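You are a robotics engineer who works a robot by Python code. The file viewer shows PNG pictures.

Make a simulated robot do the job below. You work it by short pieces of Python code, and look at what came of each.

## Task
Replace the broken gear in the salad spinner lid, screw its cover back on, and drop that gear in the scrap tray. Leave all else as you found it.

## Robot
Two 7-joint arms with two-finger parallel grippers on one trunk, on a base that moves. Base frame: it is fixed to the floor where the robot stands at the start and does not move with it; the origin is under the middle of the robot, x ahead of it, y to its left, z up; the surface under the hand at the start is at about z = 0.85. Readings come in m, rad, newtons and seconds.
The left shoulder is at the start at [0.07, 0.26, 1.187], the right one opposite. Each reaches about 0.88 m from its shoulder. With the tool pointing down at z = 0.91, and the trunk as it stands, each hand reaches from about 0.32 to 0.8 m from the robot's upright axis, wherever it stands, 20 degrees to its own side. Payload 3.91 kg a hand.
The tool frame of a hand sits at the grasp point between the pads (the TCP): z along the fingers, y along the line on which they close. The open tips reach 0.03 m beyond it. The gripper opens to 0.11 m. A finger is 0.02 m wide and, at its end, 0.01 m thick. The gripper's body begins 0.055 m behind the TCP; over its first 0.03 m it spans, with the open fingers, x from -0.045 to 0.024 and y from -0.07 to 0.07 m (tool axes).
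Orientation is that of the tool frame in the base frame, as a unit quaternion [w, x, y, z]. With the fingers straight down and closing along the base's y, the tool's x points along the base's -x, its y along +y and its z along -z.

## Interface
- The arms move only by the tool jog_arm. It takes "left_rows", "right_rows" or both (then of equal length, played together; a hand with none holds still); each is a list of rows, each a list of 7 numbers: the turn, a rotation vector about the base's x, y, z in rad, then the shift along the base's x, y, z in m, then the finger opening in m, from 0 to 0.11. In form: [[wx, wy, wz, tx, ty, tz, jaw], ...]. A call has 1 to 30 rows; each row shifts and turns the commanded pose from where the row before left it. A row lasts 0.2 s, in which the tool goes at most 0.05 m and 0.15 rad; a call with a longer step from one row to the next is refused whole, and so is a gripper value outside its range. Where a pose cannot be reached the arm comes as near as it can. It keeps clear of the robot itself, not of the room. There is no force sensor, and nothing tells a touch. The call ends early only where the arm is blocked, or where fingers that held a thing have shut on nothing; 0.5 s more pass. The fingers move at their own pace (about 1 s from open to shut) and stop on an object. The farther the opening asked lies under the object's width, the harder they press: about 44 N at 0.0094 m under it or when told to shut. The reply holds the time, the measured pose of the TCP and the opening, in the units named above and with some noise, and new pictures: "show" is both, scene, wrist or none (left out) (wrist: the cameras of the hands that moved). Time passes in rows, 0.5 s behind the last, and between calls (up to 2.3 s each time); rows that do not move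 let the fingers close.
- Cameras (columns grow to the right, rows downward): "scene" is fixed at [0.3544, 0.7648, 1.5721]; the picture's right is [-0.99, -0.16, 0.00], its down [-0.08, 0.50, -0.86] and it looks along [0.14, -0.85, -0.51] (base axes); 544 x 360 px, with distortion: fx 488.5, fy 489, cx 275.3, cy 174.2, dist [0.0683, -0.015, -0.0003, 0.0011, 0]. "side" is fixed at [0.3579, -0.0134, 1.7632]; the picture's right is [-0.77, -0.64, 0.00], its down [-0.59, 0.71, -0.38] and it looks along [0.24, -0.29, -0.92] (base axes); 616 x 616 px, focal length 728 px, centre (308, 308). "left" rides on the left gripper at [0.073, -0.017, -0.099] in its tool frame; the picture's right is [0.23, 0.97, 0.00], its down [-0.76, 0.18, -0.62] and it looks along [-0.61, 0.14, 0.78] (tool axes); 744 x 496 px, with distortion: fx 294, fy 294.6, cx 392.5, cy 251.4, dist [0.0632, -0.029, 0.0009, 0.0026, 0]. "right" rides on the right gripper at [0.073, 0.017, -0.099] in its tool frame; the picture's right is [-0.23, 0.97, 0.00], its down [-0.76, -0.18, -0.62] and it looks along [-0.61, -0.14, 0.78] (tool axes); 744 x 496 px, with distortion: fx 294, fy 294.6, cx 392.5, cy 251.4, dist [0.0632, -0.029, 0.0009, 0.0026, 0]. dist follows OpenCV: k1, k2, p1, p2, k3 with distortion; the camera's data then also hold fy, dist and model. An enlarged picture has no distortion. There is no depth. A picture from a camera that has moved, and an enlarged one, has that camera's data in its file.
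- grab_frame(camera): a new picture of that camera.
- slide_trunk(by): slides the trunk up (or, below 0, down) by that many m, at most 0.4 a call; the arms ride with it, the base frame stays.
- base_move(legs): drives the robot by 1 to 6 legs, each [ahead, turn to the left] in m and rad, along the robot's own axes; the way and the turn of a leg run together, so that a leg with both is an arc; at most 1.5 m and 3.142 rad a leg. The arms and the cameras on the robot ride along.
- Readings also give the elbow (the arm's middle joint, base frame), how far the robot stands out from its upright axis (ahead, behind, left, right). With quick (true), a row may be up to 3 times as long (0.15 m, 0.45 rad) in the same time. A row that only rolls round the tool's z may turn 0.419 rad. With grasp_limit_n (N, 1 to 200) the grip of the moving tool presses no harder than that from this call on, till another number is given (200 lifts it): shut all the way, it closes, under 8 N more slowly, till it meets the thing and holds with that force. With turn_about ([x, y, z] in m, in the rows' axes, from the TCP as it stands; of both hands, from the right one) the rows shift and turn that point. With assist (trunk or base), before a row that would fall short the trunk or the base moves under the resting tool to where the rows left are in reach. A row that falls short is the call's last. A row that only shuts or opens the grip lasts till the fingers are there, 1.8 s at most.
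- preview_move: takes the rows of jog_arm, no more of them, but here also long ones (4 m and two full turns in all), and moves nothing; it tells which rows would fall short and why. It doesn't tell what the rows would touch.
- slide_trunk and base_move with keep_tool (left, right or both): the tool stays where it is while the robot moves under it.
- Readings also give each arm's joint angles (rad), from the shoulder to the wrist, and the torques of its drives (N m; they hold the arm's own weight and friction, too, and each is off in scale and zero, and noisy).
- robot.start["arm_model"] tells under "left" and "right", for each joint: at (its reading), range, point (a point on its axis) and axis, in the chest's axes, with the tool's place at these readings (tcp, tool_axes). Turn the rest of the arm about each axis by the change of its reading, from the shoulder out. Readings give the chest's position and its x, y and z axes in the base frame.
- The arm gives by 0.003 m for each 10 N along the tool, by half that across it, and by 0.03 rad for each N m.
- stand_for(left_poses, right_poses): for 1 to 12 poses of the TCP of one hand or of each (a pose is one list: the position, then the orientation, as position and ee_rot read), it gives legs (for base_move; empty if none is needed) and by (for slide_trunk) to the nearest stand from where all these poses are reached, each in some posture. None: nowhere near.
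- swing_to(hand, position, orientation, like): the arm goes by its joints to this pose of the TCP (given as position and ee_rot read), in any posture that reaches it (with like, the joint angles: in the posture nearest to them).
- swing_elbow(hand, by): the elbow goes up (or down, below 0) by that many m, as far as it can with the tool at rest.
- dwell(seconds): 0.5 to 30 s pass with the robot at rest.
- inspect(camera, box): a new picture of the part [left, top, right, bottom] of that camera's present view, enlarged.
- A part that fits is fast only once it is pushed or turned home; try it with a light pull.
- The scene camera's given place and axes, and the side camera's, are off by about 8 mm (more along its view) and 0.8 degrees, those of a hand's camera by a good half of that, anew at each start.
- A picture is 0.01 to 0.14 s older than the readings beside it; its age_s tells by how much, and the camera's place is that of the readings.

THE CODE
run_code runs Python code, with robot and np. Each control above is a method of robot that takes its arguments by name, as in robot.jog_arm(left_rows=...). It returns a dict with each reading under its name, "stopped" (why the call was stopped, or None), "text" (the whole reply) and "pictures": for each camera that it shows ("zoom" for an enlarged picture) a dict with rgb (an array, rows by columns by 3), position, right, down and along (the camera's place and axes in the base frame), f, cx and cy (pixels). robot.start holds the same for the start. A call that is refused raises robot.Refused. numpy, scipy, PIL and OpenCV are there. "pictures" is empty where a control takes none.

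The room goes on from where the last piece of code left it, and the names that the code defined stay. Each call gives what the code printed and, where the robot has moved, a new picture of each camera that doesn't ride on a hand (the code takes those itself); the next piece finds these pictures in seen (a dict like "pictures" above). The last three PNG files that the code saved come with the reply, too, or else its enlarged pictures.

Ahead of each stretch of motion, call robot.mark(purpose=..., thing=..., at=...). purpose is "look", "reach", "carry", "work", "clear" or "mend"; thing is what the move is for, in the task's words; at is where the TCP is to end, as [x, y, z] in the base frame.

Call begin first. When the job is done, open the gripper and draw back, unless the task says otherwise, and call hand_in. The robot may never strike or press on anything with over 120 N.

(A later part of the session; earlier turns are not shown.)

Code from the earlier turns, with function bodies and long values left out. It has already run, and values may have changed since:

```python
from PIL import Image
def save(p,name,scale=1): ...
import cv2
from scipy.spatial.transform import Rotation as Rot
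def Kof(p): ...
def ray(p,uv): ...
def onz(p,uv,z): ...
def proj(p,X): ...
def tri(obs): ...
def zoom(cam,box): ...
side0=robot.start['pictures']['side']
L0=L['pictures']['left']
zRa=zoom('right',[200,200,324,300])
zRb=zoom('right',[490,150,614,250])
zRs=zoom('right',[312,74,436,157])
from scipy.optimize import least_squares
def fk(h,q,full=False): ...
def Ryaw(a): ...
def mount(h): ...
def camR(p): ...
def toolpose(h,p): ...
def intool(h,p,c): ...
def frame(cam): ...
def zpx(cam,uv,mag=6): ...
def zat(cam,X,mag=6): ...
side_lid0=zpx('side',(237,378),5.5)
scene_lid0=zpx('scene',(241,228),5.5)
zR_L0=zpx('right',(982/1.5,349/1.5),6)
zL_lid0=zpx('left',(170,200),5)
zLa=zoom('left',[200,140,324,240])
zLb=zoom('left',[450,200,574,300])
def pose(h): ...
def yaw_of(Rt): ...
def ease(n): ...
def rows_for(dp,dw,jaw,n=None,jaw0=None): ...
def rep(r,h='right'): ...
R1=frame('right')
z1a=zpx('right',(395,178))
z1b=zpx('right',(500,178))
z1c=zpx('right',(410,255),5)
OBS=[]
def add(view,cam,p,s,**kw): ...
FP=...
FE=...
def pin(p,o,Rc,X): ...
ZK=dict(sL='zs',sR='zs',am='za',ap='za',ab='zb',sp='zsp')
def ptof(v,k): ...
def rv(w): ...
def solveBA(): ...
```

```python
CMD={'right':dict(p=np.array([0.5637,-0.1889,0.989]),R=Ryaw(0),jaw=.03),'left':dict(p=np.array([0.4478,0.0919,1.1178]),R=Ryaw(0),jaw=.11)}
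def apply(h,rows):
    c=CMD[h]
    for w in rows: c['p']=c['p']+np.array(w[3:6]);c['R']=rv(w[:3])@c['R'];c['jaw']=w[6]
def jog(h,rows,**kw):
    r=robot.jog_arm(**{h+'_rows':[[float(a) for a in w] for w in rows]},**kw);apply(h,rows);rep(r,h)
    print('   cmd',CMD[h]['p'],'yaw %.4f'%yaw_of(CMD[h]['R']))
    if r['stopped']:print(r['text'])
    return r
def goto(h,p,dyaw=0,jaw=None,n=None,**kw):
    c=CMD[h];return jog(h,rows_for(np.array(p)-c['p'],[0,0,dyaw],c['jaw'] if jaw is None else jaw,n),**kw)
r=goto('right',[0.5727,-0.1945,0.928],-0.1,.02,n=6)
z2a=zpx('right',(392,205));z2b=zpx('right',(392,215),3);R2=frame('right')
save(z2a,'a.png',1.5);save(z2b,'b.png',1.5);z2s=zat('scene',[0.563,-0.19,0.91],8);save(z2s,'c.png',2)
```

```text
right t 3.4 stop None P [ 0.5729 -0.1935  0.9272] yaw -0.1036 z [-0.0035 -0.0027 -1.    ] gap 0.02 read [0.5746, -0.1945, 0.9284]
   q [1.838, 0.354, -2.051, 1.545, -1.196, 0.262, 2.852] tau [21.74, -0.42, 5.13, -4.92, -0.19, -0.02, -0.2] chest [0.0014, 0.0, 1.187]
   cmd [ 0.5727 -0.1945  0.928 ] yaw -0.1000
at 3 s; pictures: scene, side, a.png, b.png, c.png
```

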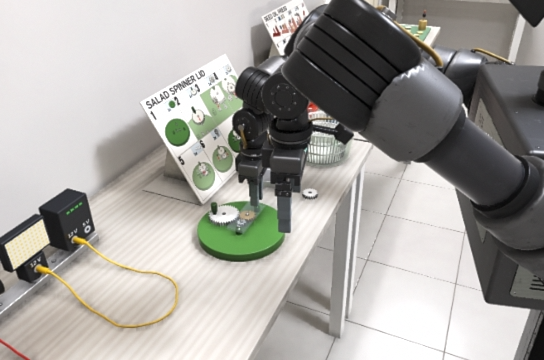

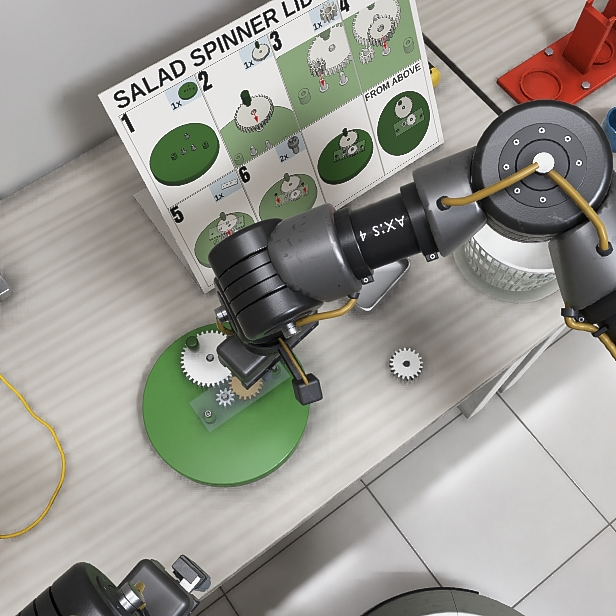

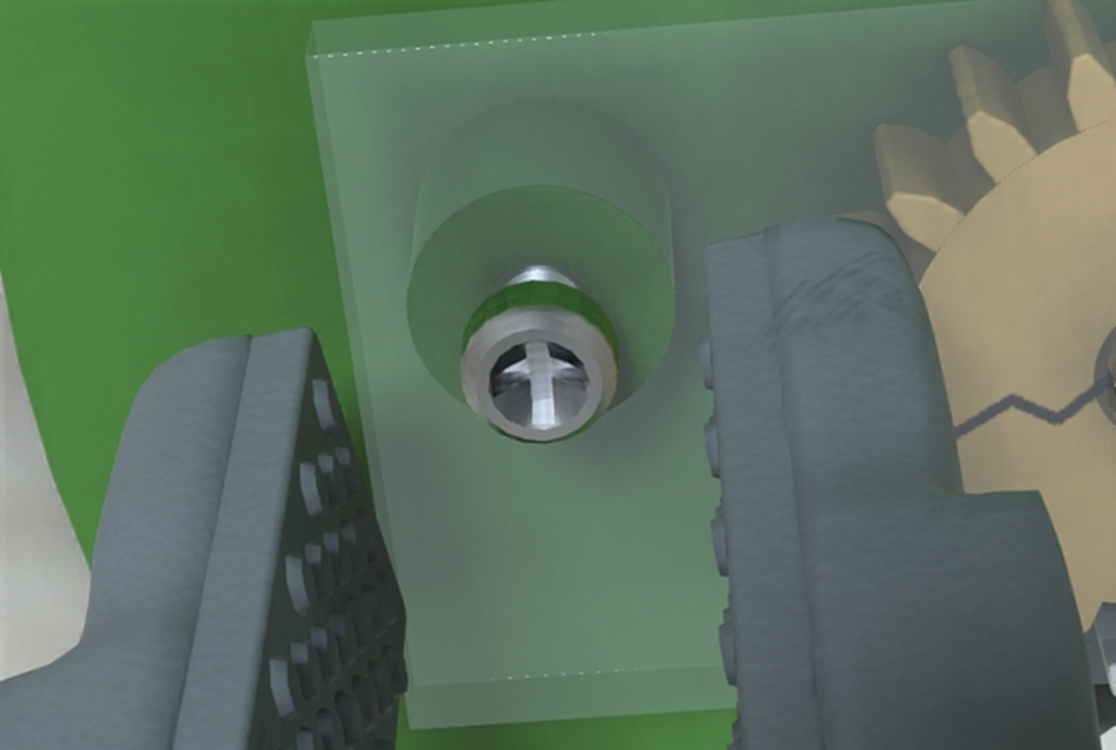

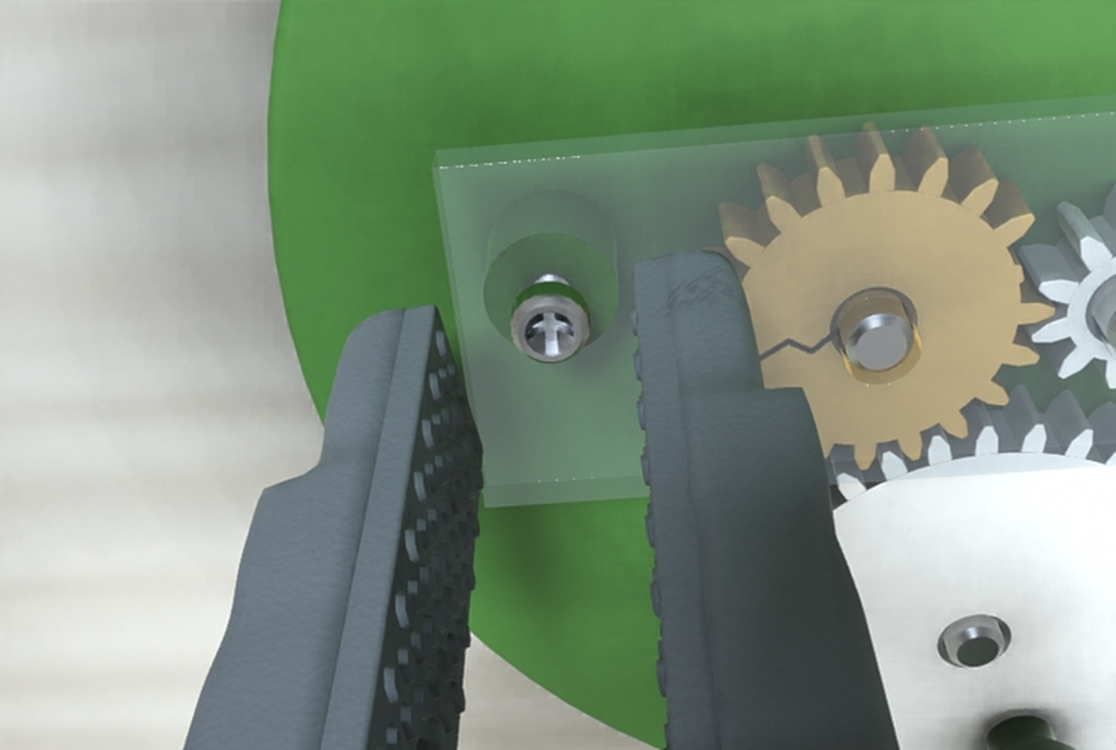

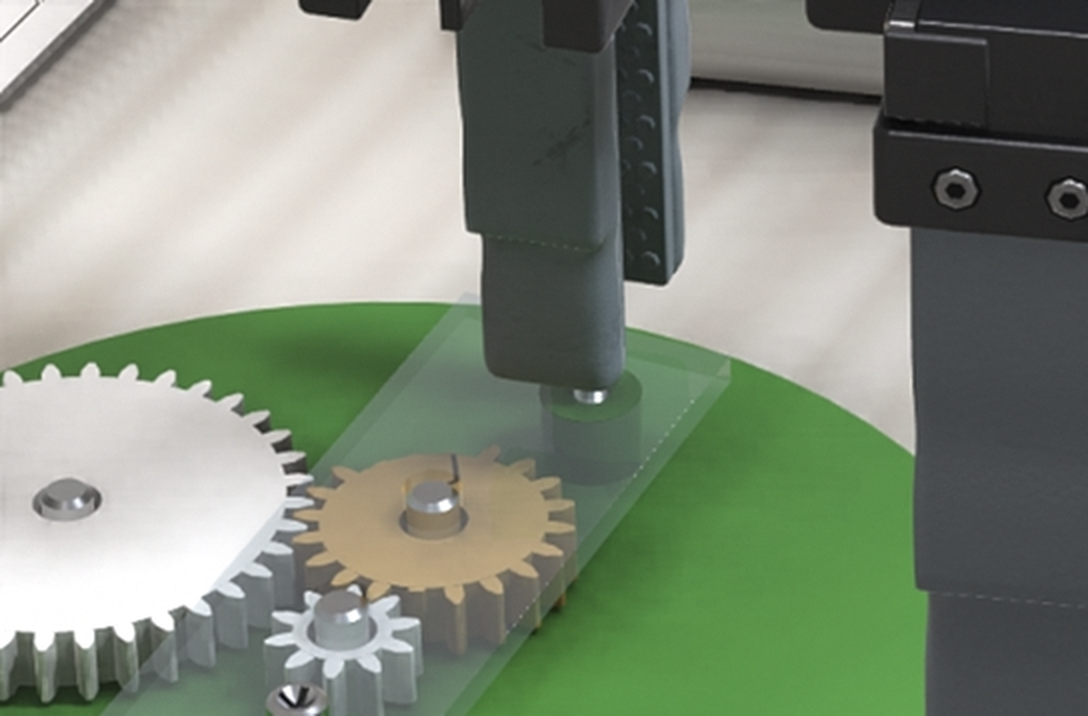

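```python
add('r2','right',z2a,1.5,sR=(539,383),NRt=(304,58),NRb=(312,21),FRt=(409,729),FRb=(413,684))
add('r2','right',z2b,1.5,am=(883,349),ab=(979,652))
FP+=[('right',z2a,.02,1,-1,(312,326)),('right',z2a,.02,1,1,(704,243))]
FP=[f for f in FP if not(f[0]=='right' and f[1] is z1c) and not (f[1] is zLa and f[3]==-1)]
V=solveBA()
def fixcam(p,name):
    d=V['v_'+name];Rc=rv(d[3:])@camR(p);q=dict(p);q.update(position=p['position']+d[:3],right=Rc[:,0],down=Rc[:,1],along=Rc[:,2]);return q
def viewpose(h,p,w):
    P,Rt=toolpose(h,p);d=V['v_'+w];return P+d[:3],rv(d[3:])@Rt
def handcam(h,p,PR=None):
    P,Rt=toolpose(h,p) if PR is None else PR
    t,Rm=mount(h);c=V['m_'+h];Rc=Rt@rv(c[3:])@Rm;q=dict(p);q.update(position=P+Rt@(t+c[:3]),right=Rc[:,0],down=Rc[:,1],along=Rc[:,2]);return q
P,Rt=viewpose('right',z2a,'r2');print(P,Rt[:,2],'screw in tool',Rt.T@(ptof(V,'sR')-P))
print('scene pred',2*proj(fixcam(z2s,'scene'),P+Rt@[.0097,-.0107,.03]),'obs 665,285')
def overlay(p,cam,pts,name,s=1.5,col=(255,0,0)):
    im=cv2.resize(p['rgb'],None,fx=s,fy=s,interpolation=cv2.INTER_CUBIC)
    for u in np.atleast_2d(proj(cam,pts))*s:
        cv2.drawMarker(im,(int(round(u[0])),int(round(u[1]))),col,cv2.MARKER_CROSS,11,1)
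    Image.fromarray(im).save(name)
zl=zat('left',[0.567,-0.19,0.9],7);PL0=viewpose('left',L0,'l0')
tips=lambda P,Rt,g:[P+Rt@[sx*.0097,sy*(g/2+.0007),.03] for sx in(-1,1) for sy in(-1,1)]
overlay(zl,handcam('left',zl,PL0),tips(P,Rt,.02)+[ptof(V,k) for k in('sR','am','NRt','FRt')],'a.png');print(toolpose('left',zl)[0])
```

```text
side NLb [1.1 2.6]
l0 am [-0.7  1.6]
l0 NLt [-2.9  0.2]
l0 FRt [ 0.9 -2.3]
f right 1 -1 [-0.3  0.2]
f right -1 -1 [0.5 0.6]
f right 1 1 [-0.4 -0.2]
f right -1 1 [-0.4 -1. ]
f right 1 -1 [ 0.9 -0.2]
f right 1 1 [ 0.5 -0.2]
f left 1 -1 [-0.1  0.5]
f left 1 1 [-0.6  0.3]
f left -1 1 [-0.2 -0.1]
f right 1 -1 [-0.   0.1]
f right 1 1 [0.3 1. ]
f right 1 -1 [-1.4]
f right -1 -1 [-0.2]
f right 1 1 [0.1]
f right -1 1 [-0.5]
f left -1 -1 [-0.1]
f left -1 1 [-0.6]
f left 1 1 [1.7]
sL [ 0.5957 -0.0994] +- [0.0006 0.0004]
sR [ 0.5724 -0.1943] +- [0.0006 0.0005]
am [ 0.5894 -0.1589] +- [0.0006 0.0004]
ap [ 0.5966 -0.1293] +- [0.0006 0.0004]
ab [ 0.6455 -0.1546] +- [0.0008 0.0005]
sp [ 0.4538 -0.3173] +- [0.0015 0.001 ]
NL [ 0.5801 -0.0842] +- [0.0006 0.0004]
NR [ 0.5517 -0.2005] +- [0.0005 0.0005]
FL [ 0.6245 -0.095 ] +- [0.0007 0.0005]
FR [ 0.596  -0.2114] +- [0.0007 0.0005]
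zs [0.8924] +- [0.0008]
za [0.8876] +- [0.0008]
zb [0.8844] +- [0.0009]
zsp [0.8563] +- [0.0061]
zt_ [0.8885] +- [0.0008]
zb_ [0.8836] +- [0.0008]
m_right [ 0.0014  0.0013  0.0021  0.003  -0.0007 -0.0034] +- [0.0003 0.0003 0.0004 0.0019 0.0024 0.0015]
m_left [ 0.0053 -0.0016 -0.0021 -0.0074 -0.003   0.0074] +- [0.0004 0.0004 0.0004 0.002  0.0027 0.0016]
fg [0.0097 0.0007] +- [0.0001 0.0001]
v_l0 [-0.0006  0.0001 -0.0004  0.0013  0.0006 -0.0008] +- [0.0006 0.0006 0.0006 0.0014 0.0014 0.0013]
v_r0 [ 0.0003  0.0005  0.0001  0.0003  0.0005 -0.0002] +- [0.0005 0.0006 0.0006 0.0014 0.0014 0.0013]
v_r1 [-0.0001 -0.0004 -0.0001  0.0004  0.0004 -0.0011] +- [0.0004 0.0004 0.0005 0.0014 0.0014 0.0012]
v_r2 [ 0.0004 -0.0004  0.0005 -0.0009 -0.0002  0.0013] +- [0.0005 0.0004 0.0005 0.0015 0.0015 0.0013]
v_scene [ 0.0029  0.0115 -0.0017  0.0056 -0.001   0.0091] +- [0.0049 0.0037 0.0057 0.0038 0.0052 0.0031]
v_side [ 0.0023  0.001  -0.0054  0.0013 -0.0027  0.0128] +- [0.0054 0.0056 0.003  0.0061 0.0062 0.0024]
40.782994603457595
[ 0.5733 -0.1939  0.9277] [-0.0033 -0.0036 -1.    ] screw in tool [ 0.0007 -0.0004  0.0353]
scene pred [663.2728 290.3379] obs 665,285
[0.4482 0.0918 1.1172]
at 3 s; pictures: a.png
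```

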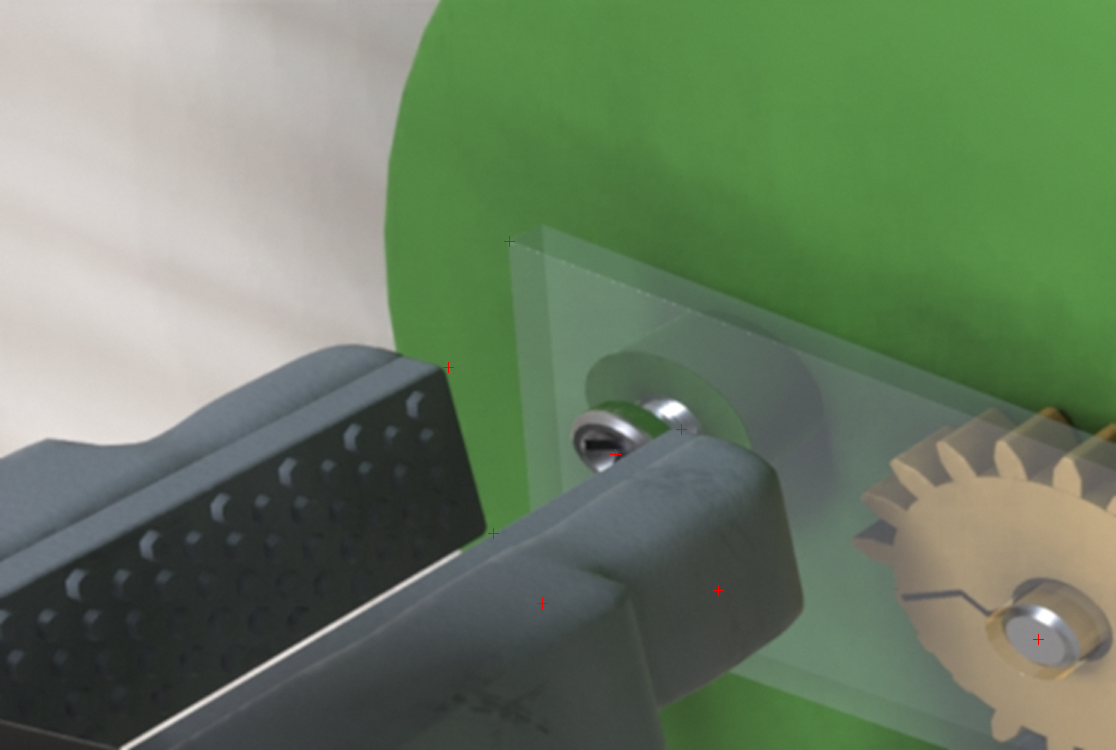

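```python
r=goto('right',CMD['right']['p']+[-0.0007,-0.0004,-0.0085],0,.016,n=3)
z3=zpx('right',(392,215));save(z3,'a.png',1.5)
r=jog('right',[[0]*6+[0.0]])
z4=zpx('right',(392,215));save(z4,'b.png',1.5)
robot.mark(purpose='work',thing='right screw of the cover',at=list(CMD['right']['p']))
def turn(h,ang,pitch,jaw=None,step=.3,extra=(0,0,0),**kw):
    n=int(np.ceil(abs(ang)/step))+1
    w=np.ones(n);w[0]=w[-1]=.5;w/=w.sum()
    jaw=CMD[h]['jaw'] if jaw is None else jaw
    return jog(h,[[0,0,ang*k,extra[0]*k,extra[1]*k,(pitch*ang/2/np.pi+extra[2])*k,jaw] for k in w],**kw)
r=turn('right',1.0,.0008,step=.14)
z5=zpx('right',(392,215));save(z5,'c.png',1.5)
```

```text
right t 4.4 stop None P [ 0.5735 -0.1945  0.9176] yaw -0.1025 z [-0.0044 -0.0021 -1.    ] gap 0.0158 read [0.5738, -0.1957, 0.9197]
   q [1.82, 0.354, -2.053, 1.541, -1.187, 0.248, 2.85] tau [21.72, 0.92, 5.82, -4.09, -0.15, -0.12, -0.17] chest [0.0014, 0.0001, 1.187]
   cmd [ 0.572  -0.1949  0.9195] yaw -0.1000
right t 5.0 stop None P [ 0.5734 -0.1948  0.9177] yaw -0.1027 z [-0.0045 -0.0024 -1.    ] gap 0.0072 read [0.5738, -0.1961, 0.9198]
   q [1.82, 0.354, -2.053, 1.539, -1.189, 0.248, 2.85] tau [20.98, 0.01, 5.04, -3.46, 0.04, -0.02, -0.13] chest [0.0012, -0.0001, 1.187]
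   cmd [ 0.572  -0.1949  0.9195] yaw -0.1000
right t 7.3 stop None P [ 0.5728 -0.1956  0.9194] yaw 0.8989 z [-0.0017 -0.0013 -1.    ] gap 0.0072 read [0.5724, -0.1942, 0.9212]
   q [1.895, 0.318, -2.21, 1.571, -1.038, 0.309, 1.908] tau [22.29, 0.35, 3.76, -5.63, -0.15, -0.06, -0.19] chest [-0.0005, 0.0004, 1.1875]
   cmd [ 0.572  -0.1949  0.9196] yaw 0.9000
at 7 s; pictures: scene, side, a.png, b.png, c.png
```

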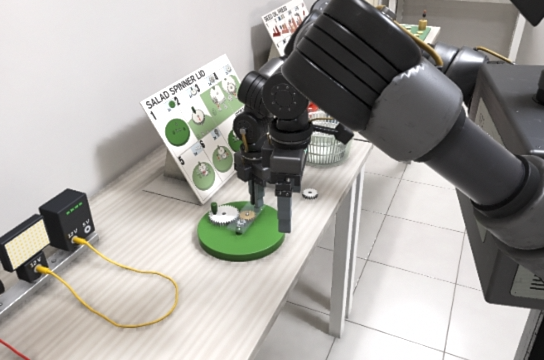

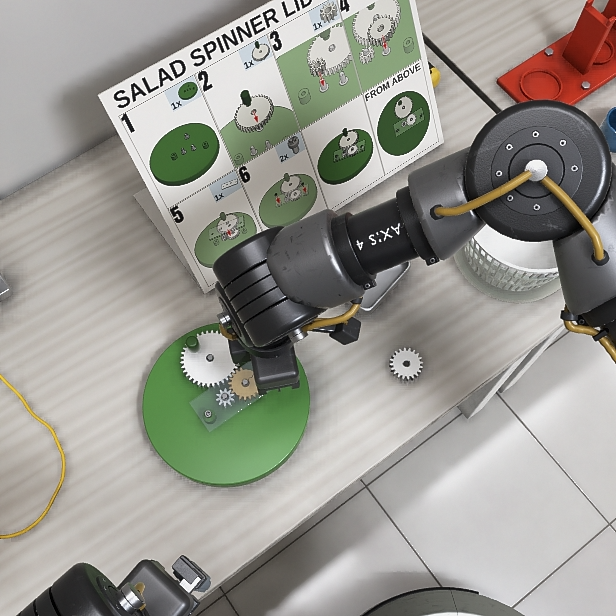

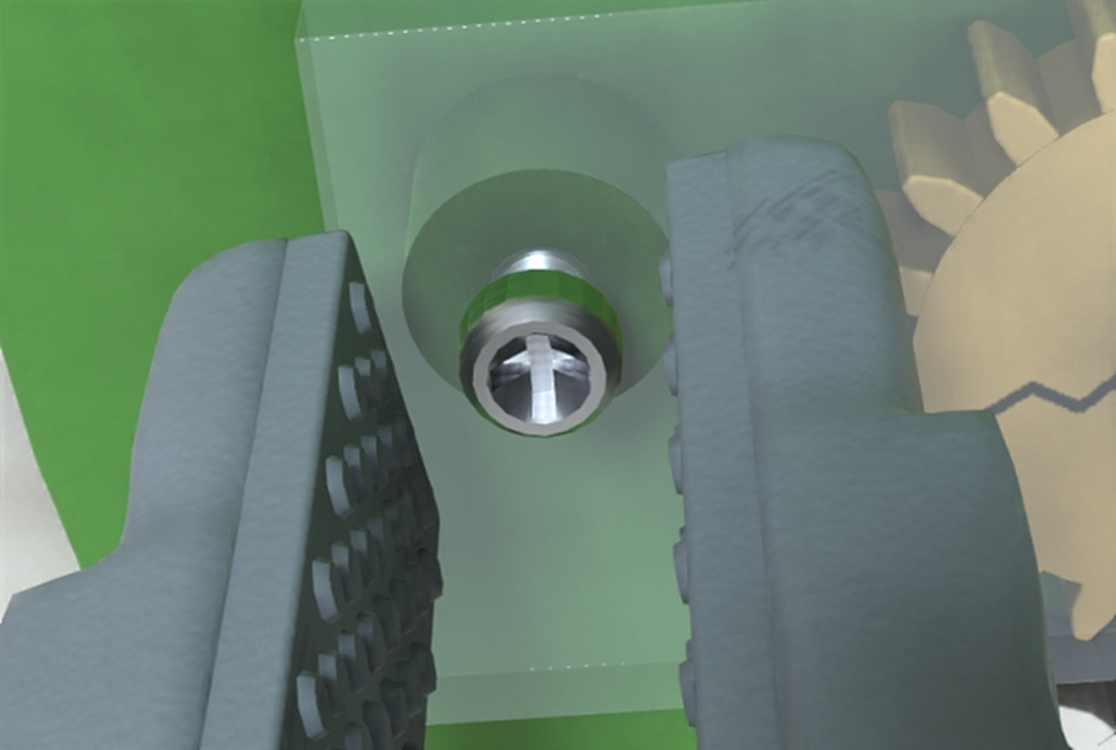

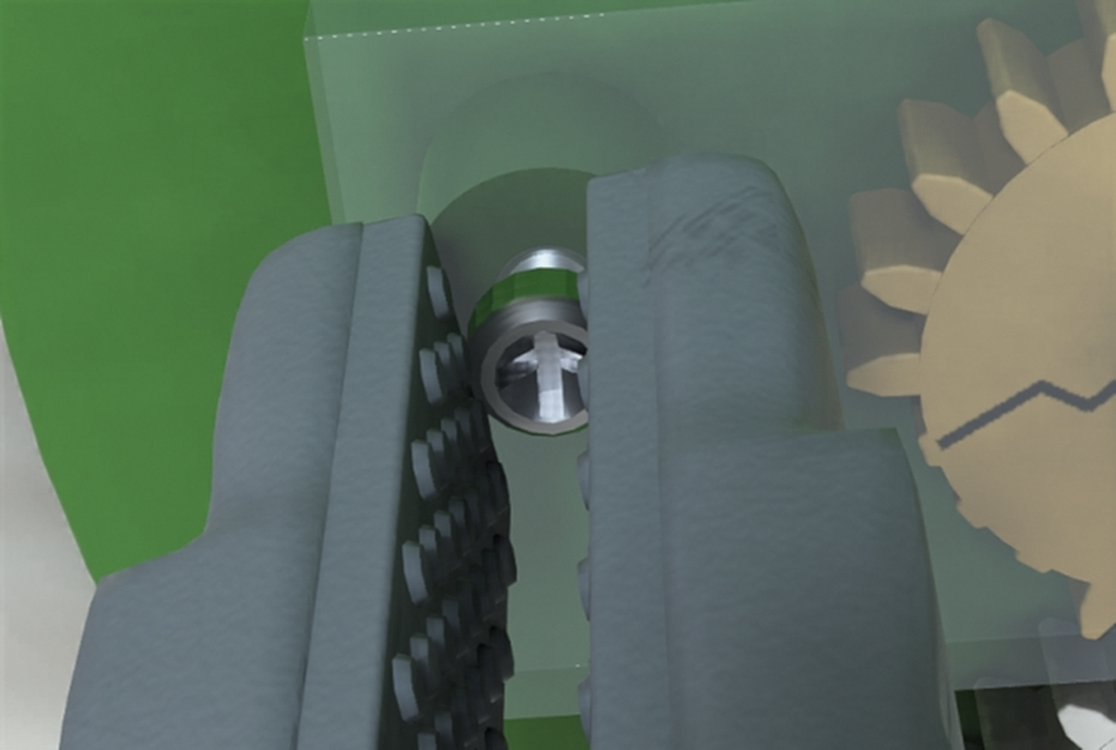

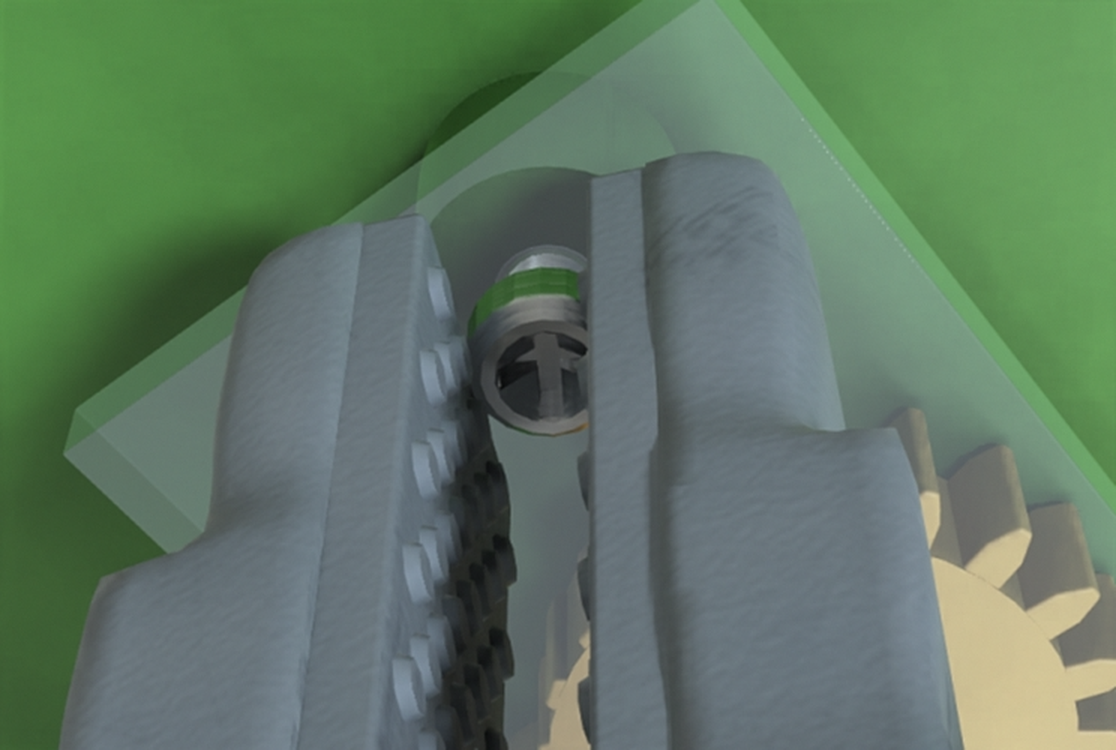

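```python
def gray(p): return cv2.cvtColor(p['rgb'],cv2.COLOR_RGB2GRAY).astype(np.float32)
def track(ref,cur,uv,hw=30,sr=40):
    u,v=int(round(uv[0])),int(round(uv[1]));A=cv2.copyMakeBorder(gray(ref),100,100,100,100,cv2.BORDER_REPLICATE);B=cv2.copyMakeBorder(gray(cur),100,100,100,100,cv2.BORDER_REPLICATE);u+=100;v+=100
    m=cv2.matchTemplate(B[v-hw-sr:v+hw+sr+1,u-hw-sr:u+hw+sr+1],A[v-hw:v+hw+1,u-hw:u+hw+1],cv2.TM_CCOEFF_NORMED)
    _,mx,_,(x,y)=cv2.minMaxLoc(m);dx=dy=0
    if 0<x<m.shape[1]-1 and 0<y<m.shape[0]-1:
        dx=.5*(m[y,x-1]-m[y,x+1])/(m[y,x-1]-2*m[y,x]+m[y,x+1]);dy=.5*(m[y-1,x]-m[y+1,x])/(m[y-1,x]-2*m[y,x]+m[y+1,x])
    return np.array([x+dx-sr,y+dy-sr]),mx
def lidshift(keys=('sL','ab','ap','am','sR')):
    z=zpx('side',(237,378),5.5);c=fixcam(z,'side')
    for k in keys:
        X=ptof(V,k);uv=proj(c,X);d,mx=track(side_lid0,z,uv,hw=26)
        print('   lid',k,((onz(c,uv+d,X[2])-X)*1000)[:2].round(2),'mm  q%.2f'%mx)
    return z
lidshift(('sL','ab'))
r=turn('right',4.75,.0008,step=.3)
z6=zpx('right',(392,215));save(z6,'a.png',1.5)
lidshift(('sL','ab'))
zl6=zat('left',[0.567,-0.19,0.9],7);save(zl6,'b.png',1.5)
```

```text
lid sL [-0.01  0.04] mm  q0.96
   lid ab [-0.06  0.06] mm  q0.91
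right t 11.0 stop None P [ 0.5725 -0.1947  0.9197] yaw -0.6335 z [ 0.0016  0.0019 -1.    ] gap 0.0072 read [0.5723, -0.1944, 0.9206]
   q [1.939, 0.293, -2.293, 1.593, -0.949, 0.337, -2.801] tau [21.83, -0.02, 4.38, -5.19, -0.01, -0.01, -0.12] chest [0.0011, -0.0002, 1.1861]
   cmd [ 0.572  -0.1949  0.9202] yaw -0.6332
   lid sL [-0.39 -0.1 ] mm  q0.90
   lid ab [-0.57 -0.21] mm  q0.92
at 11 s; pictures: scene, side, a.png, b.png
```

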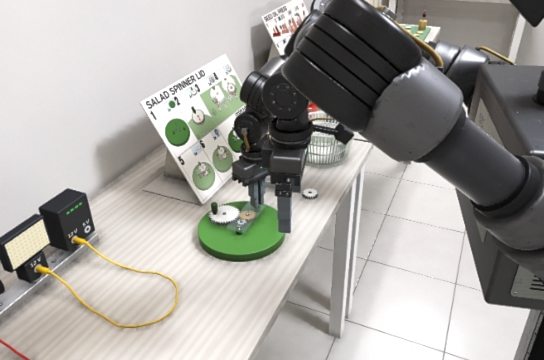

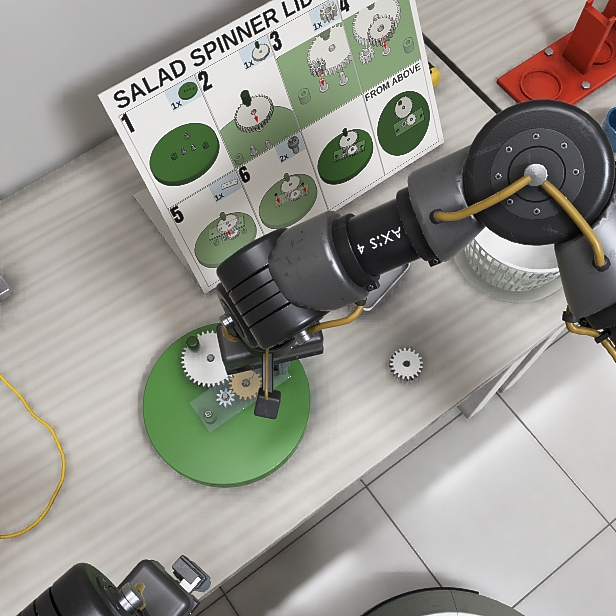

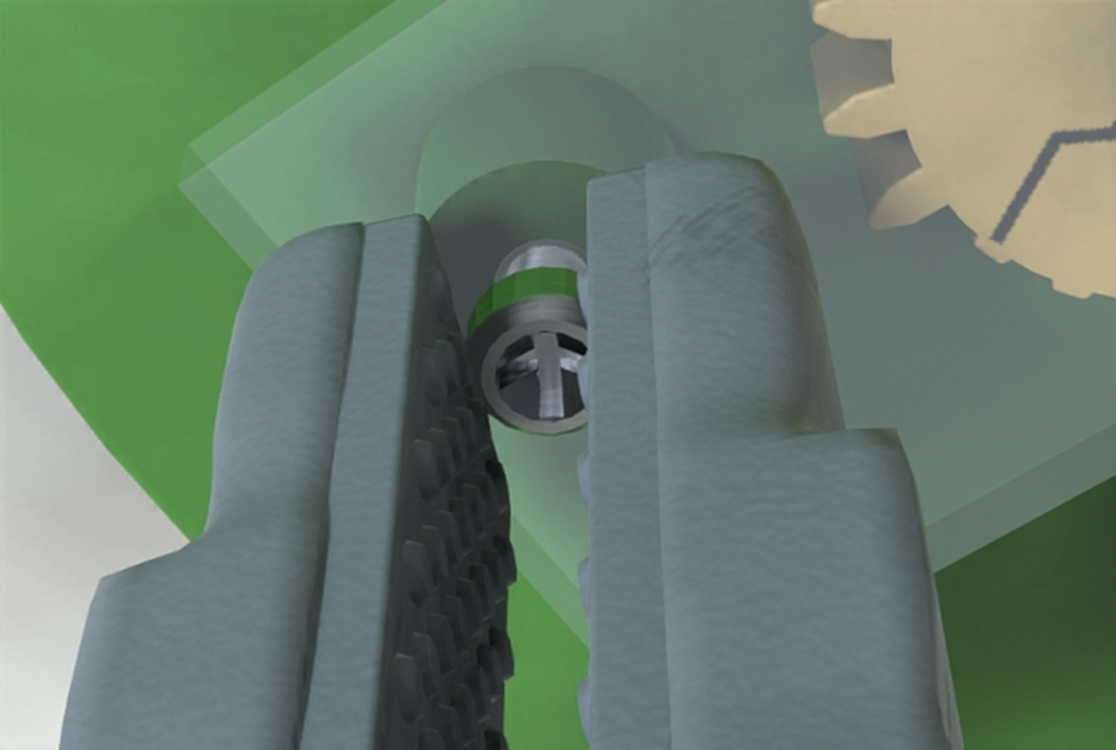

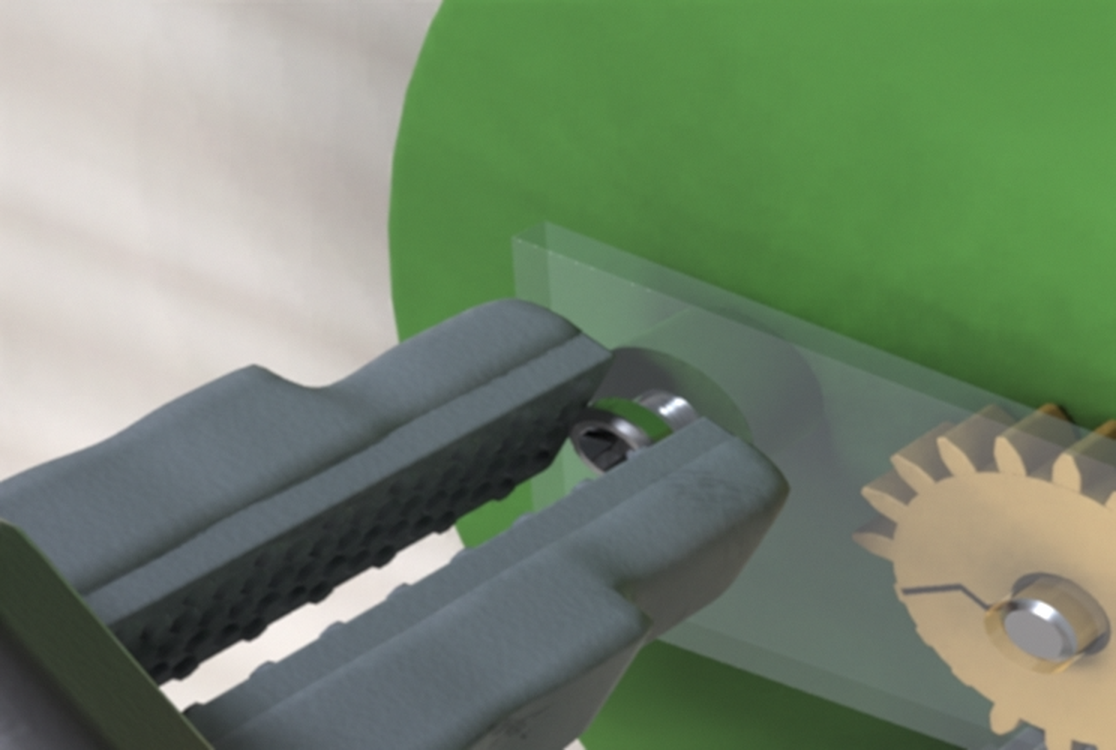

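```python
PITCH=.0008
def prof(ang,step):
    n=int(np.ceil(abs(ang)/step))+1
    w=np.ones(n);w[0]=w[-1]=.5;return w/w.sum()
def quiet(h,rows,**kw):
    r=robot.jog_arm(**{h+'_rows':[[float(a) for a in w] for w in rows]},**kw);apply(h,rows)
    if r['stopped']: print(r['text']);raise RuntimeError(r['stopped'])
    return r
def rewind(h,ang,dp=(0,0,0),op=.016):
    rows=[[0]*6+[op]]+[[0,0,ang*k,*(np.array(dp)*k),op] for k in prof(ang,.4)]
    return quiet(h,rows)
def stroke(h,ang,step=.36,dz=0,**kw):
    rows=[[0]*6+[0.]]+[[0,0,ang*k,0,0,(PITCH*ang/2/np.pi+dz)*k,0.] for k in prof(ang,step)]
    return jog(h,rows,**kw)
turnsR=5.75
ZS=[]
for i in range(3):
    rewind('right',-5.7 if i==0 else -5.75)
    zo=zpx('right',(392,215));print('open: head',track(z3,zo,(360,250),hw=50))
    r=stroke('right',5.75);turnsR+=5.75
    z=zpx('right',(392,215));ZS.append((zo,z))
    print('head',track(z6,z,(355,245),hw=30),'boss',track(z6,z,(365,105),hw=25))
    lidshift(('sL','ab'))
save(zo,'a.png',1.5);save(z,'b.png',1.5);save(zat('left',[0.567,-0.19,0.9],7),'c.png',1.5)
```

```text
open: head (array([ 2.8284, -1.4735], dtype=float32), 0.7038854360580444)
right t 19.6 stop None P [ 0.5724 -0.1944  0.9196] yaw -0.5759 z [ 0.002   0.0035 -1.    ] gap 0.0077 read [0.5729, -0.1948, 0.9201]
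   q [1.948, 0.286, -2.314, 1.595, -0.93, 0.344, -2.848] tau [20.88, 0.09, 4.11, -3.87, -0.25, 0.37, -0.21] chest [0.0015, -0.0001, 1.1862]
   cmd [ 0.572  -0.1949  0.921 ] yaw -0.5832
head (array([-29,  40]), 0.45809367299079895) boss (array([-2.1615, -7.9938], dtype=float32), 0.9862357378005981)
   lid sL [-0.32  0.82] mm  q0.88
   lid ab [-0.51  0.68] mm  q0.90
open: head (array([13.279 ,  0.5363], dtype=float32), 0.7669322490692139)
right t 28.3 stop None P [ 0.5736 -0.1938  0.9203] yaw -0.5793 z [ 0.0022  0.0012 -1.    ] gap 0.0076 read [0.5737, -0.1952, 0.9212]
   q [1.948, 0.284, -2.316, 1.593, -0.927, 0.346, -2.845] tau [21.36, 0.11, 4.19, -6.06, -0.05, 0.02, -0.18] chest [0.0001, -0.0003, 1.1868]
   cmd [ 0.572  -0.1949  0.9217] yaw -0.5832
head (array([36.1254,  8.8625], dtype=float32), 0.45291295647621155) boss (array([-2.6039, -7.5624], dtype=float32), 0.9801587462425232)
   lid sL [-0.64  0.9 ] mm  q0.92
   lid ab [-0.73  0.82] mm  q0.92
open: head (array([20.1666,  3.4398], dtype=float32), 0.923281192779541)
right t 37.0 stop None P [ 0.5722 -0.1939  0.9198] yaw -0.5778 z [ 0.0005  0.0025 -1.    ] gap 0.0076 read [0.5721, -0.194, 0.9211]
   q [1.944, 0.286, -2.309, 1.593, -0.935, 0.342, -2.85] tau [21.62, 0.28, 3.69, -5.68, -0.15, 0.03, -0.27] chest [-0.0004, 0.0006, 1.1876]
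   cmd [ 0.572  -0.1949  0.9224] yaw -0.5832
head (array([-3.0221,  8.6729], dtype=float32), 0.8020841479301453) boss (array([-1.1539, -5.5209], dtype=float32), 0.9804428219795227)
   lid sL [-0.97  0.89] mm  q0.89
   lid ab [-0.91  1.1 ] mm  q0.91
at 37 s; pictures: scene, side, a.png, b.png, c.png
```

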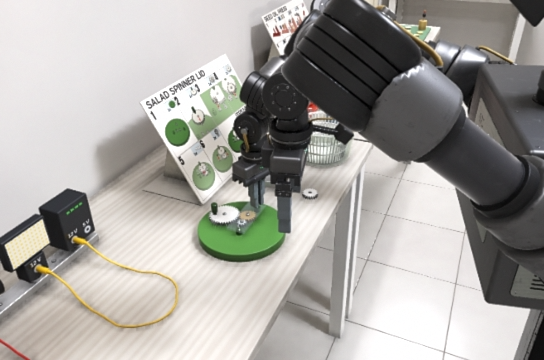

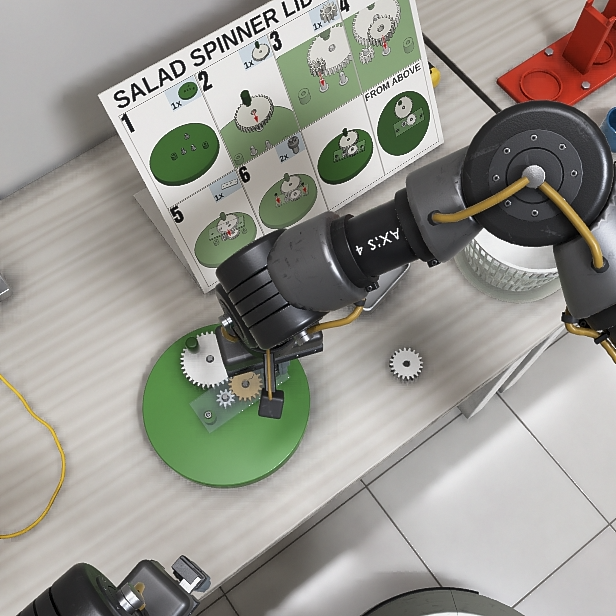

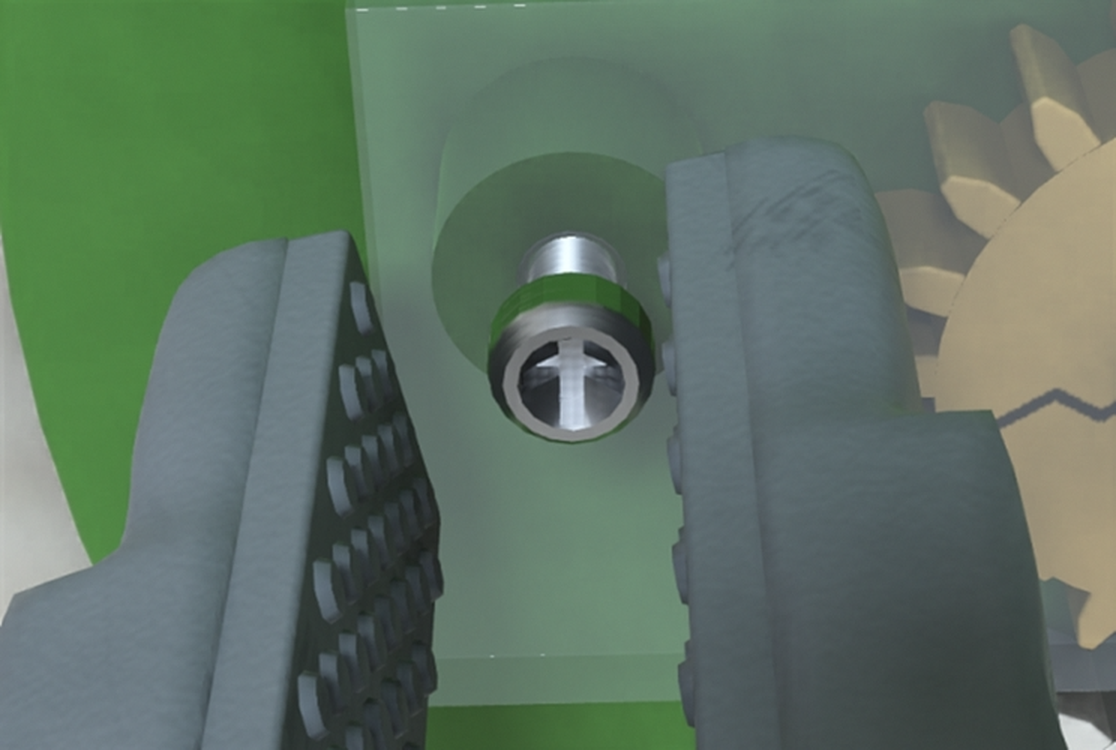

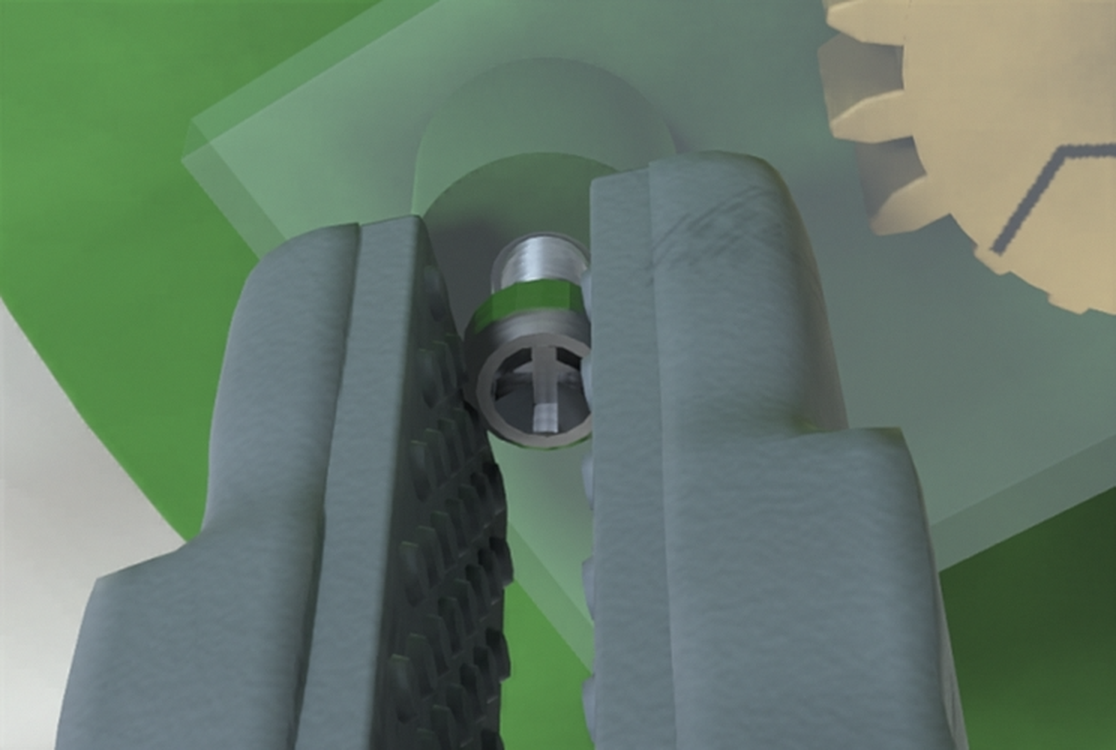

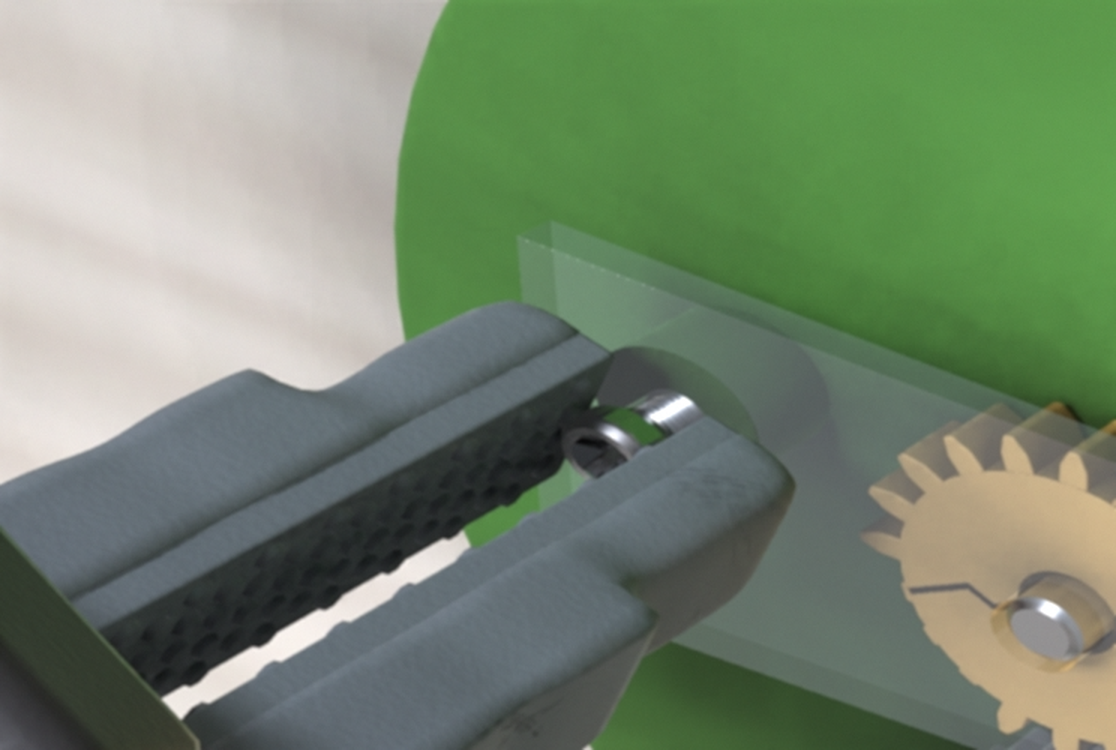

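```python
from scipy.ndimage import map_coordinates,gaussian_filter
from scipy.optimize import minimize
def grads(p,s=1.2):
    im=p['rgb'].astype(np.float32)
    return np.stack([gaussian_filter(im[...,c],s,order=(0,1)) for c in range(3)]),np.stack([gaussian_filter(im[...,c],s,order=(1,0)) for c in range(3)])
def pj(cam,X): return pin(cam,np.array(cam['position']),np.stack([cam['right'],cam['down'],cam['along']],1),X)
def escore(G,cam,X,T,cap=4):
    u=pj(cam,X);t=pj(cam,X+T*1e-4)-u;t/=np.linalg.norm(t,axis=1)[:,None]
    g=np.array([map_coordinates(G[0][c],[u[:,1],u[:,0]],order=1)*t[:,1]-map_coordinates(G[1][c],[u[:,1],u[:,0]],order=1)*t[:,0] for c in range(3)])
    return np.log1p(np.linalg.norm(g,axis=0)/cap).mean()
def circ(c,r,a0=0,a1=2*np.pi,n=72):
    a=np.linspace(a0,a1,n,endpoint=False);return np.array(c)+r*np.stack([np.cos(a),np.sin(a),0*a],1),np.stack([-np.sin(a),np.cos(a),0*a],1)
def fitc(p,cam,c,rads,arc=(0,2*np.pi),rng=.003,st=.0002,fitr=False,cap=4):
    G=grads(p,1.5)
    def sc(x):
        return -np.mean([escore(G,cam,*circ(np.array(c)+[x[0]*1e-3,x[1]*1e-3,0],r+(x[2]*1e-3 if fitr else 0),*arc),cap=cap) for r in rads])
    g=np.arange(-rng,rng+1e-9,st)*1e3
    best=min(([a,b,0] for a in g for b in g),key=sc);G=grads(p,1.0)
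    s=minimize(sc,best,method='Nelder-Mead',options=dict(initial_simplex=np.array(best)+np.r_[np.zeros((1,3)),np.eye(3)*.08],xatol=.003,fatol=1e-5))
    return np.array(c)+[s.x[0]*1e-3,s.x[1]*1e-3,0],(s.x[2]*1e-3 if fitr else 0),-s.fun
cam=handcam('right',z2a,viewpose('right',z2a,'r2'))
for r0 in (.0027,.0029,.0034,.0036): print(r0,fitc(z2a,cam,ptof(V,'sR'),[r0],rng=.0004,fitr=True))
for r0 in (.0076,.008): print(r0,fitc(z2a,cam,np.r_[V['sR'],V['zb_']],[r0],arc=(np.pi/2-.5,3*np.pi/2+.5),rng=.0006,fitr=True,cap=1))
cam=handcam('right',z3)
for r0 in (.0027,.0029,.0034,.0036): print(r0,fitc(z3,cam,onz(cam,(540/1.5,378/1.5),.8924),[r0],rng=.0004,fitr=True))
```

```text
0.0027 (array([ 0.5725, -0.1944,  0.8924]), np.float64(0.00014094818357385396), np.float64(1.886795645106389))
0.0029 (array([ 0.5725, -0.1944,  0.8924]), np.float64(-5.922862010385843e-05), np.float64(1.8868036229306822))
0.0034 (array([ 0.5729, -0.1938,  0.8924]), np.float64(8.04048834057433e-05), np.float64(1.1802228765589762))
0.0036 (array([ 0.5725, -0.1944,  0.8924]), np.float64(-2.4504244454430502e-06), np.float64(1.4668142665755854))
0.0076 (array([ 0.5724, -0.1943,  0.8836]), np.float64(0.0003873673971600142), np.float64(2.226683968519529))
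0.008 (array([ 0.5724, -0.1943,  0.8836]), np.float64(-1.250348775268299e-05), np.float64(2.2266658496333585))
0.0027 (array([ 0.5722, -0.1946,  0.8924]), np.float64(9.062371508591605e-05), np.float64(2.209776131291509))
0.0029 (array([ 0.5722, -0.1946,  0.8924]), np.float64(-0.00010923700997905405), np.float64(2.2097726023196844))
0.0034 (array([ 0.5721, -0.1946,  0.8924]), np.float64(0.00015615752820094384), np.float64(2.265211198422439))
0.0036 (array([ 0.5721, -0.1946,  0.8924]), np.float64(-4.3535607871811795e-05), np.float64(2.265207014112527))
at 37 s; pictures: none, as the robot has not moved
```

```python
ZB=float(V['zb_'][0]);ZT=float(V['zt_'][0]);ZS0=float(V['zs'][0])
def screwmeas(z,xy0,h0=0,h='right',pr=True):
    cam=handcam(h,z);P,Rt=toolpose(h,z)
    d=cam['position'][:2]-xy0;az=np.arctan2(d[1],d[0])
    B,_,s1=fitc(z,cam,np.r_[xy0,ZB],[.008],arc=(az-1.1,az+1.1),rng=.003,st=.00015,cap=.7)
    Hc,_,s2=fitc(z,cam,np.r_[B[:2],ZS0+h0],[.0028,.00357],rng=.002,st=.00013)
    o=cam['position'];v=Hc-o;e=np.array([np.cos(az),np.sin(az),0]);t=((B-o)@e)/(v@e);H=o+t*v
    inT=Rt.T@(H-P)
    if pr:print('   boss',B[:2],'rise %.2f mm side %.2f'%((H[2]-ZS0)*1e3,np.cross(e,H-B)[2]*1e3),'head in tool',(inT*1e3).round(2),'Pz %.4f'%P[2],'q %.1f %.1f'%(s1,s2))
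    return dict(B=B,H=H,inT=inT,P=P,R=Rt,rise=H[2]-ZS0)
for z,h0 in [(z2a,0),(z3,0),(z4,0),(z6,.0007)]+[(ZS[i][j],.00073*(i+j+1)) for i in range(3) for j in (0,1)]: m=screwmeas(z,V['sR'],h0)
```

```text
boss [ 0.5719 -0.1939] rise 0.15 mm side 0.03 head in tool [ 0.91 -0.38 34.66] Pz 0.9272 q 2.4 1.7
   boss [ 0.5722 -0.1946] rise -0.10 mm side 0.02 head in tool [ 1.15 -0.19 25.33] Pz 0.9176 q 3.0 2.2
   boss [ 0.5723 -0.1945] rise -0.07 mm side 0.07 head in tool [ 1.11  0.22 25.4 ] Pz 0.9177 q 2.2 1.4
   boss [ 0.5722 -0.1942] rise 0.86 mm side 0.09 head in tool [ 0.53  0.06 26.4 ] Pz 0.9197 q 2.3 1.3
   boss [ 0.571  -0.1954] rise 0.78 mm side 0.03 head in tool [ 1.29  0.07 25.27] Pz 0.9185 q 2.9 2.2
   boss [ 0.5714 -0.1936] rise 1.61 mm side 0.09 head in tool [ 1.32  0.01 25.59] Pz 0.9196 q 2.5 1.4
   boss [ 0.5711 -0.1936] rise 1.61 mm side 0.02 head in tool [ 1.08  0.88 25.03] Pz 0.9191 q 2.6 2.1
   boss [ 0.5729 -0.1932] rise 2.44 mm side 0.08 head in tool [ 0.95 -0.08 25.4 ] Pz 0.9203 q 2.6 1.5
   boss [ 0.5723 -0.1928] rise 2.33 mm side 0.02 head in tool [ 1.    1.52 24.4 ] Pz 0.9191 q 2.4 2.1
   boss [ 0.5714 -0.1932] rise 3.15 mm side 0.12 head in tool [ 1.02  0.02 24.23] Pz 0.9198 q 2.4 1.4
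at 37 s; pictures: none, as the robot has not moved
```

```python
def corr(m,tz=.0255):
    return m['R']@(m['inT']-[0,0,tz])
def stroke(h,ang,pre=None,step=.36,dz=0,**kw):
    rows=([] if pre is None or np.linalg.norm(pre)<.0005 else [[0,0,0,*pre,CMD[h]['jaw']]])+[[0]*6+[0.]]+[[0,0,ang*k,0,0,(PITCH*ang/2/np.pi+dz)*k,0.] for k in prof(ang,step)]
    return quiet(h,rows,**kw)
def cycle(m,r,sgn=1,dz=0,ang=None,tz=.0255):
    q7=r['right_joint angles'][6]
    r=rewind('right',q7-2.88*sgn,corr(m,tz))
    zo=zpx('right',(392,215));m=screwmeas(zo,m['B'][:2],m['rise']);q7=r['right_joint angles'][6]
    c=corr(m,tz);assert np.linalg.norm(c)<.004
    a=q7+2.88*sgn if ang is None else ang
    r=stroke('right',a,c,dz=dz)
    z=zpx('right',(392,215));m=screwmeas(z,m['B'][:2],m['rise']+a/2/np.pi*PITCH);print('turned %.2f'%a,'gap',r['right_finger_gap'],r['right_joint angles'],r['right_joint torques'])
    return m,r,zo,z,a
for i in range(2):
    m,r,zo,z,a=cycle(m,r,dz=.0005);turnsR+=a
print(turnsR/2/np.pi);lidshift(('sL','ab'))
save(zo,'a.png',1.5);save(z,'b.png',1.5);save(zat('left',[0.567,-0.19,0.9],7),'c.png',1.5)
```

```text
boss [ 0.5723 -0.1934] rise 3.01 mm side 0.01 head in tool [-0.07  0.64 25.09] Pz 0.9205 q 2.6 2.3
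   boss [ 0.5713 -0.1949] rise 5.04 mm side -0.11 head in tool [-0.05 -0.01 25.12] Pz 0.9226 q 2.4 1.4
turned 5.63 gap 0.0078 [1.943, 0.291, -2.292, 1.595, -0.956, 0.342, -2.754] [21.97, 0.87, 4.31, -6.37, -0.35, -0.06, -0.18]
   boss [ 0.5719 -0.1944] rise 4.09 mm side -0.01 head in tool [-0.08 -0.11 26.63] Pz 0.9231 q 2.7 2.2
   boss [ 0.572 -0.193] rise 5.00 mm side 0.26 head in tool [ 0.6   0.08 24.79] Pz 0.9222 q 2.4 1.3
turned 5.63 gap 0.0076 [1.948, 0.293, -2.293, 1.599, -0.953, 0.342, -2.747] [21.41, 0.55, 3.8, -4.74, -0.24, 0.07, -0.24]
5.452648350328334
   lid sL [-1.37  0.44] mm  q0.90
   lid ab [-1.35  0.69] mm  q0.94
at 54 s; pictures: scene, side, a.png, b.png, c.png
```

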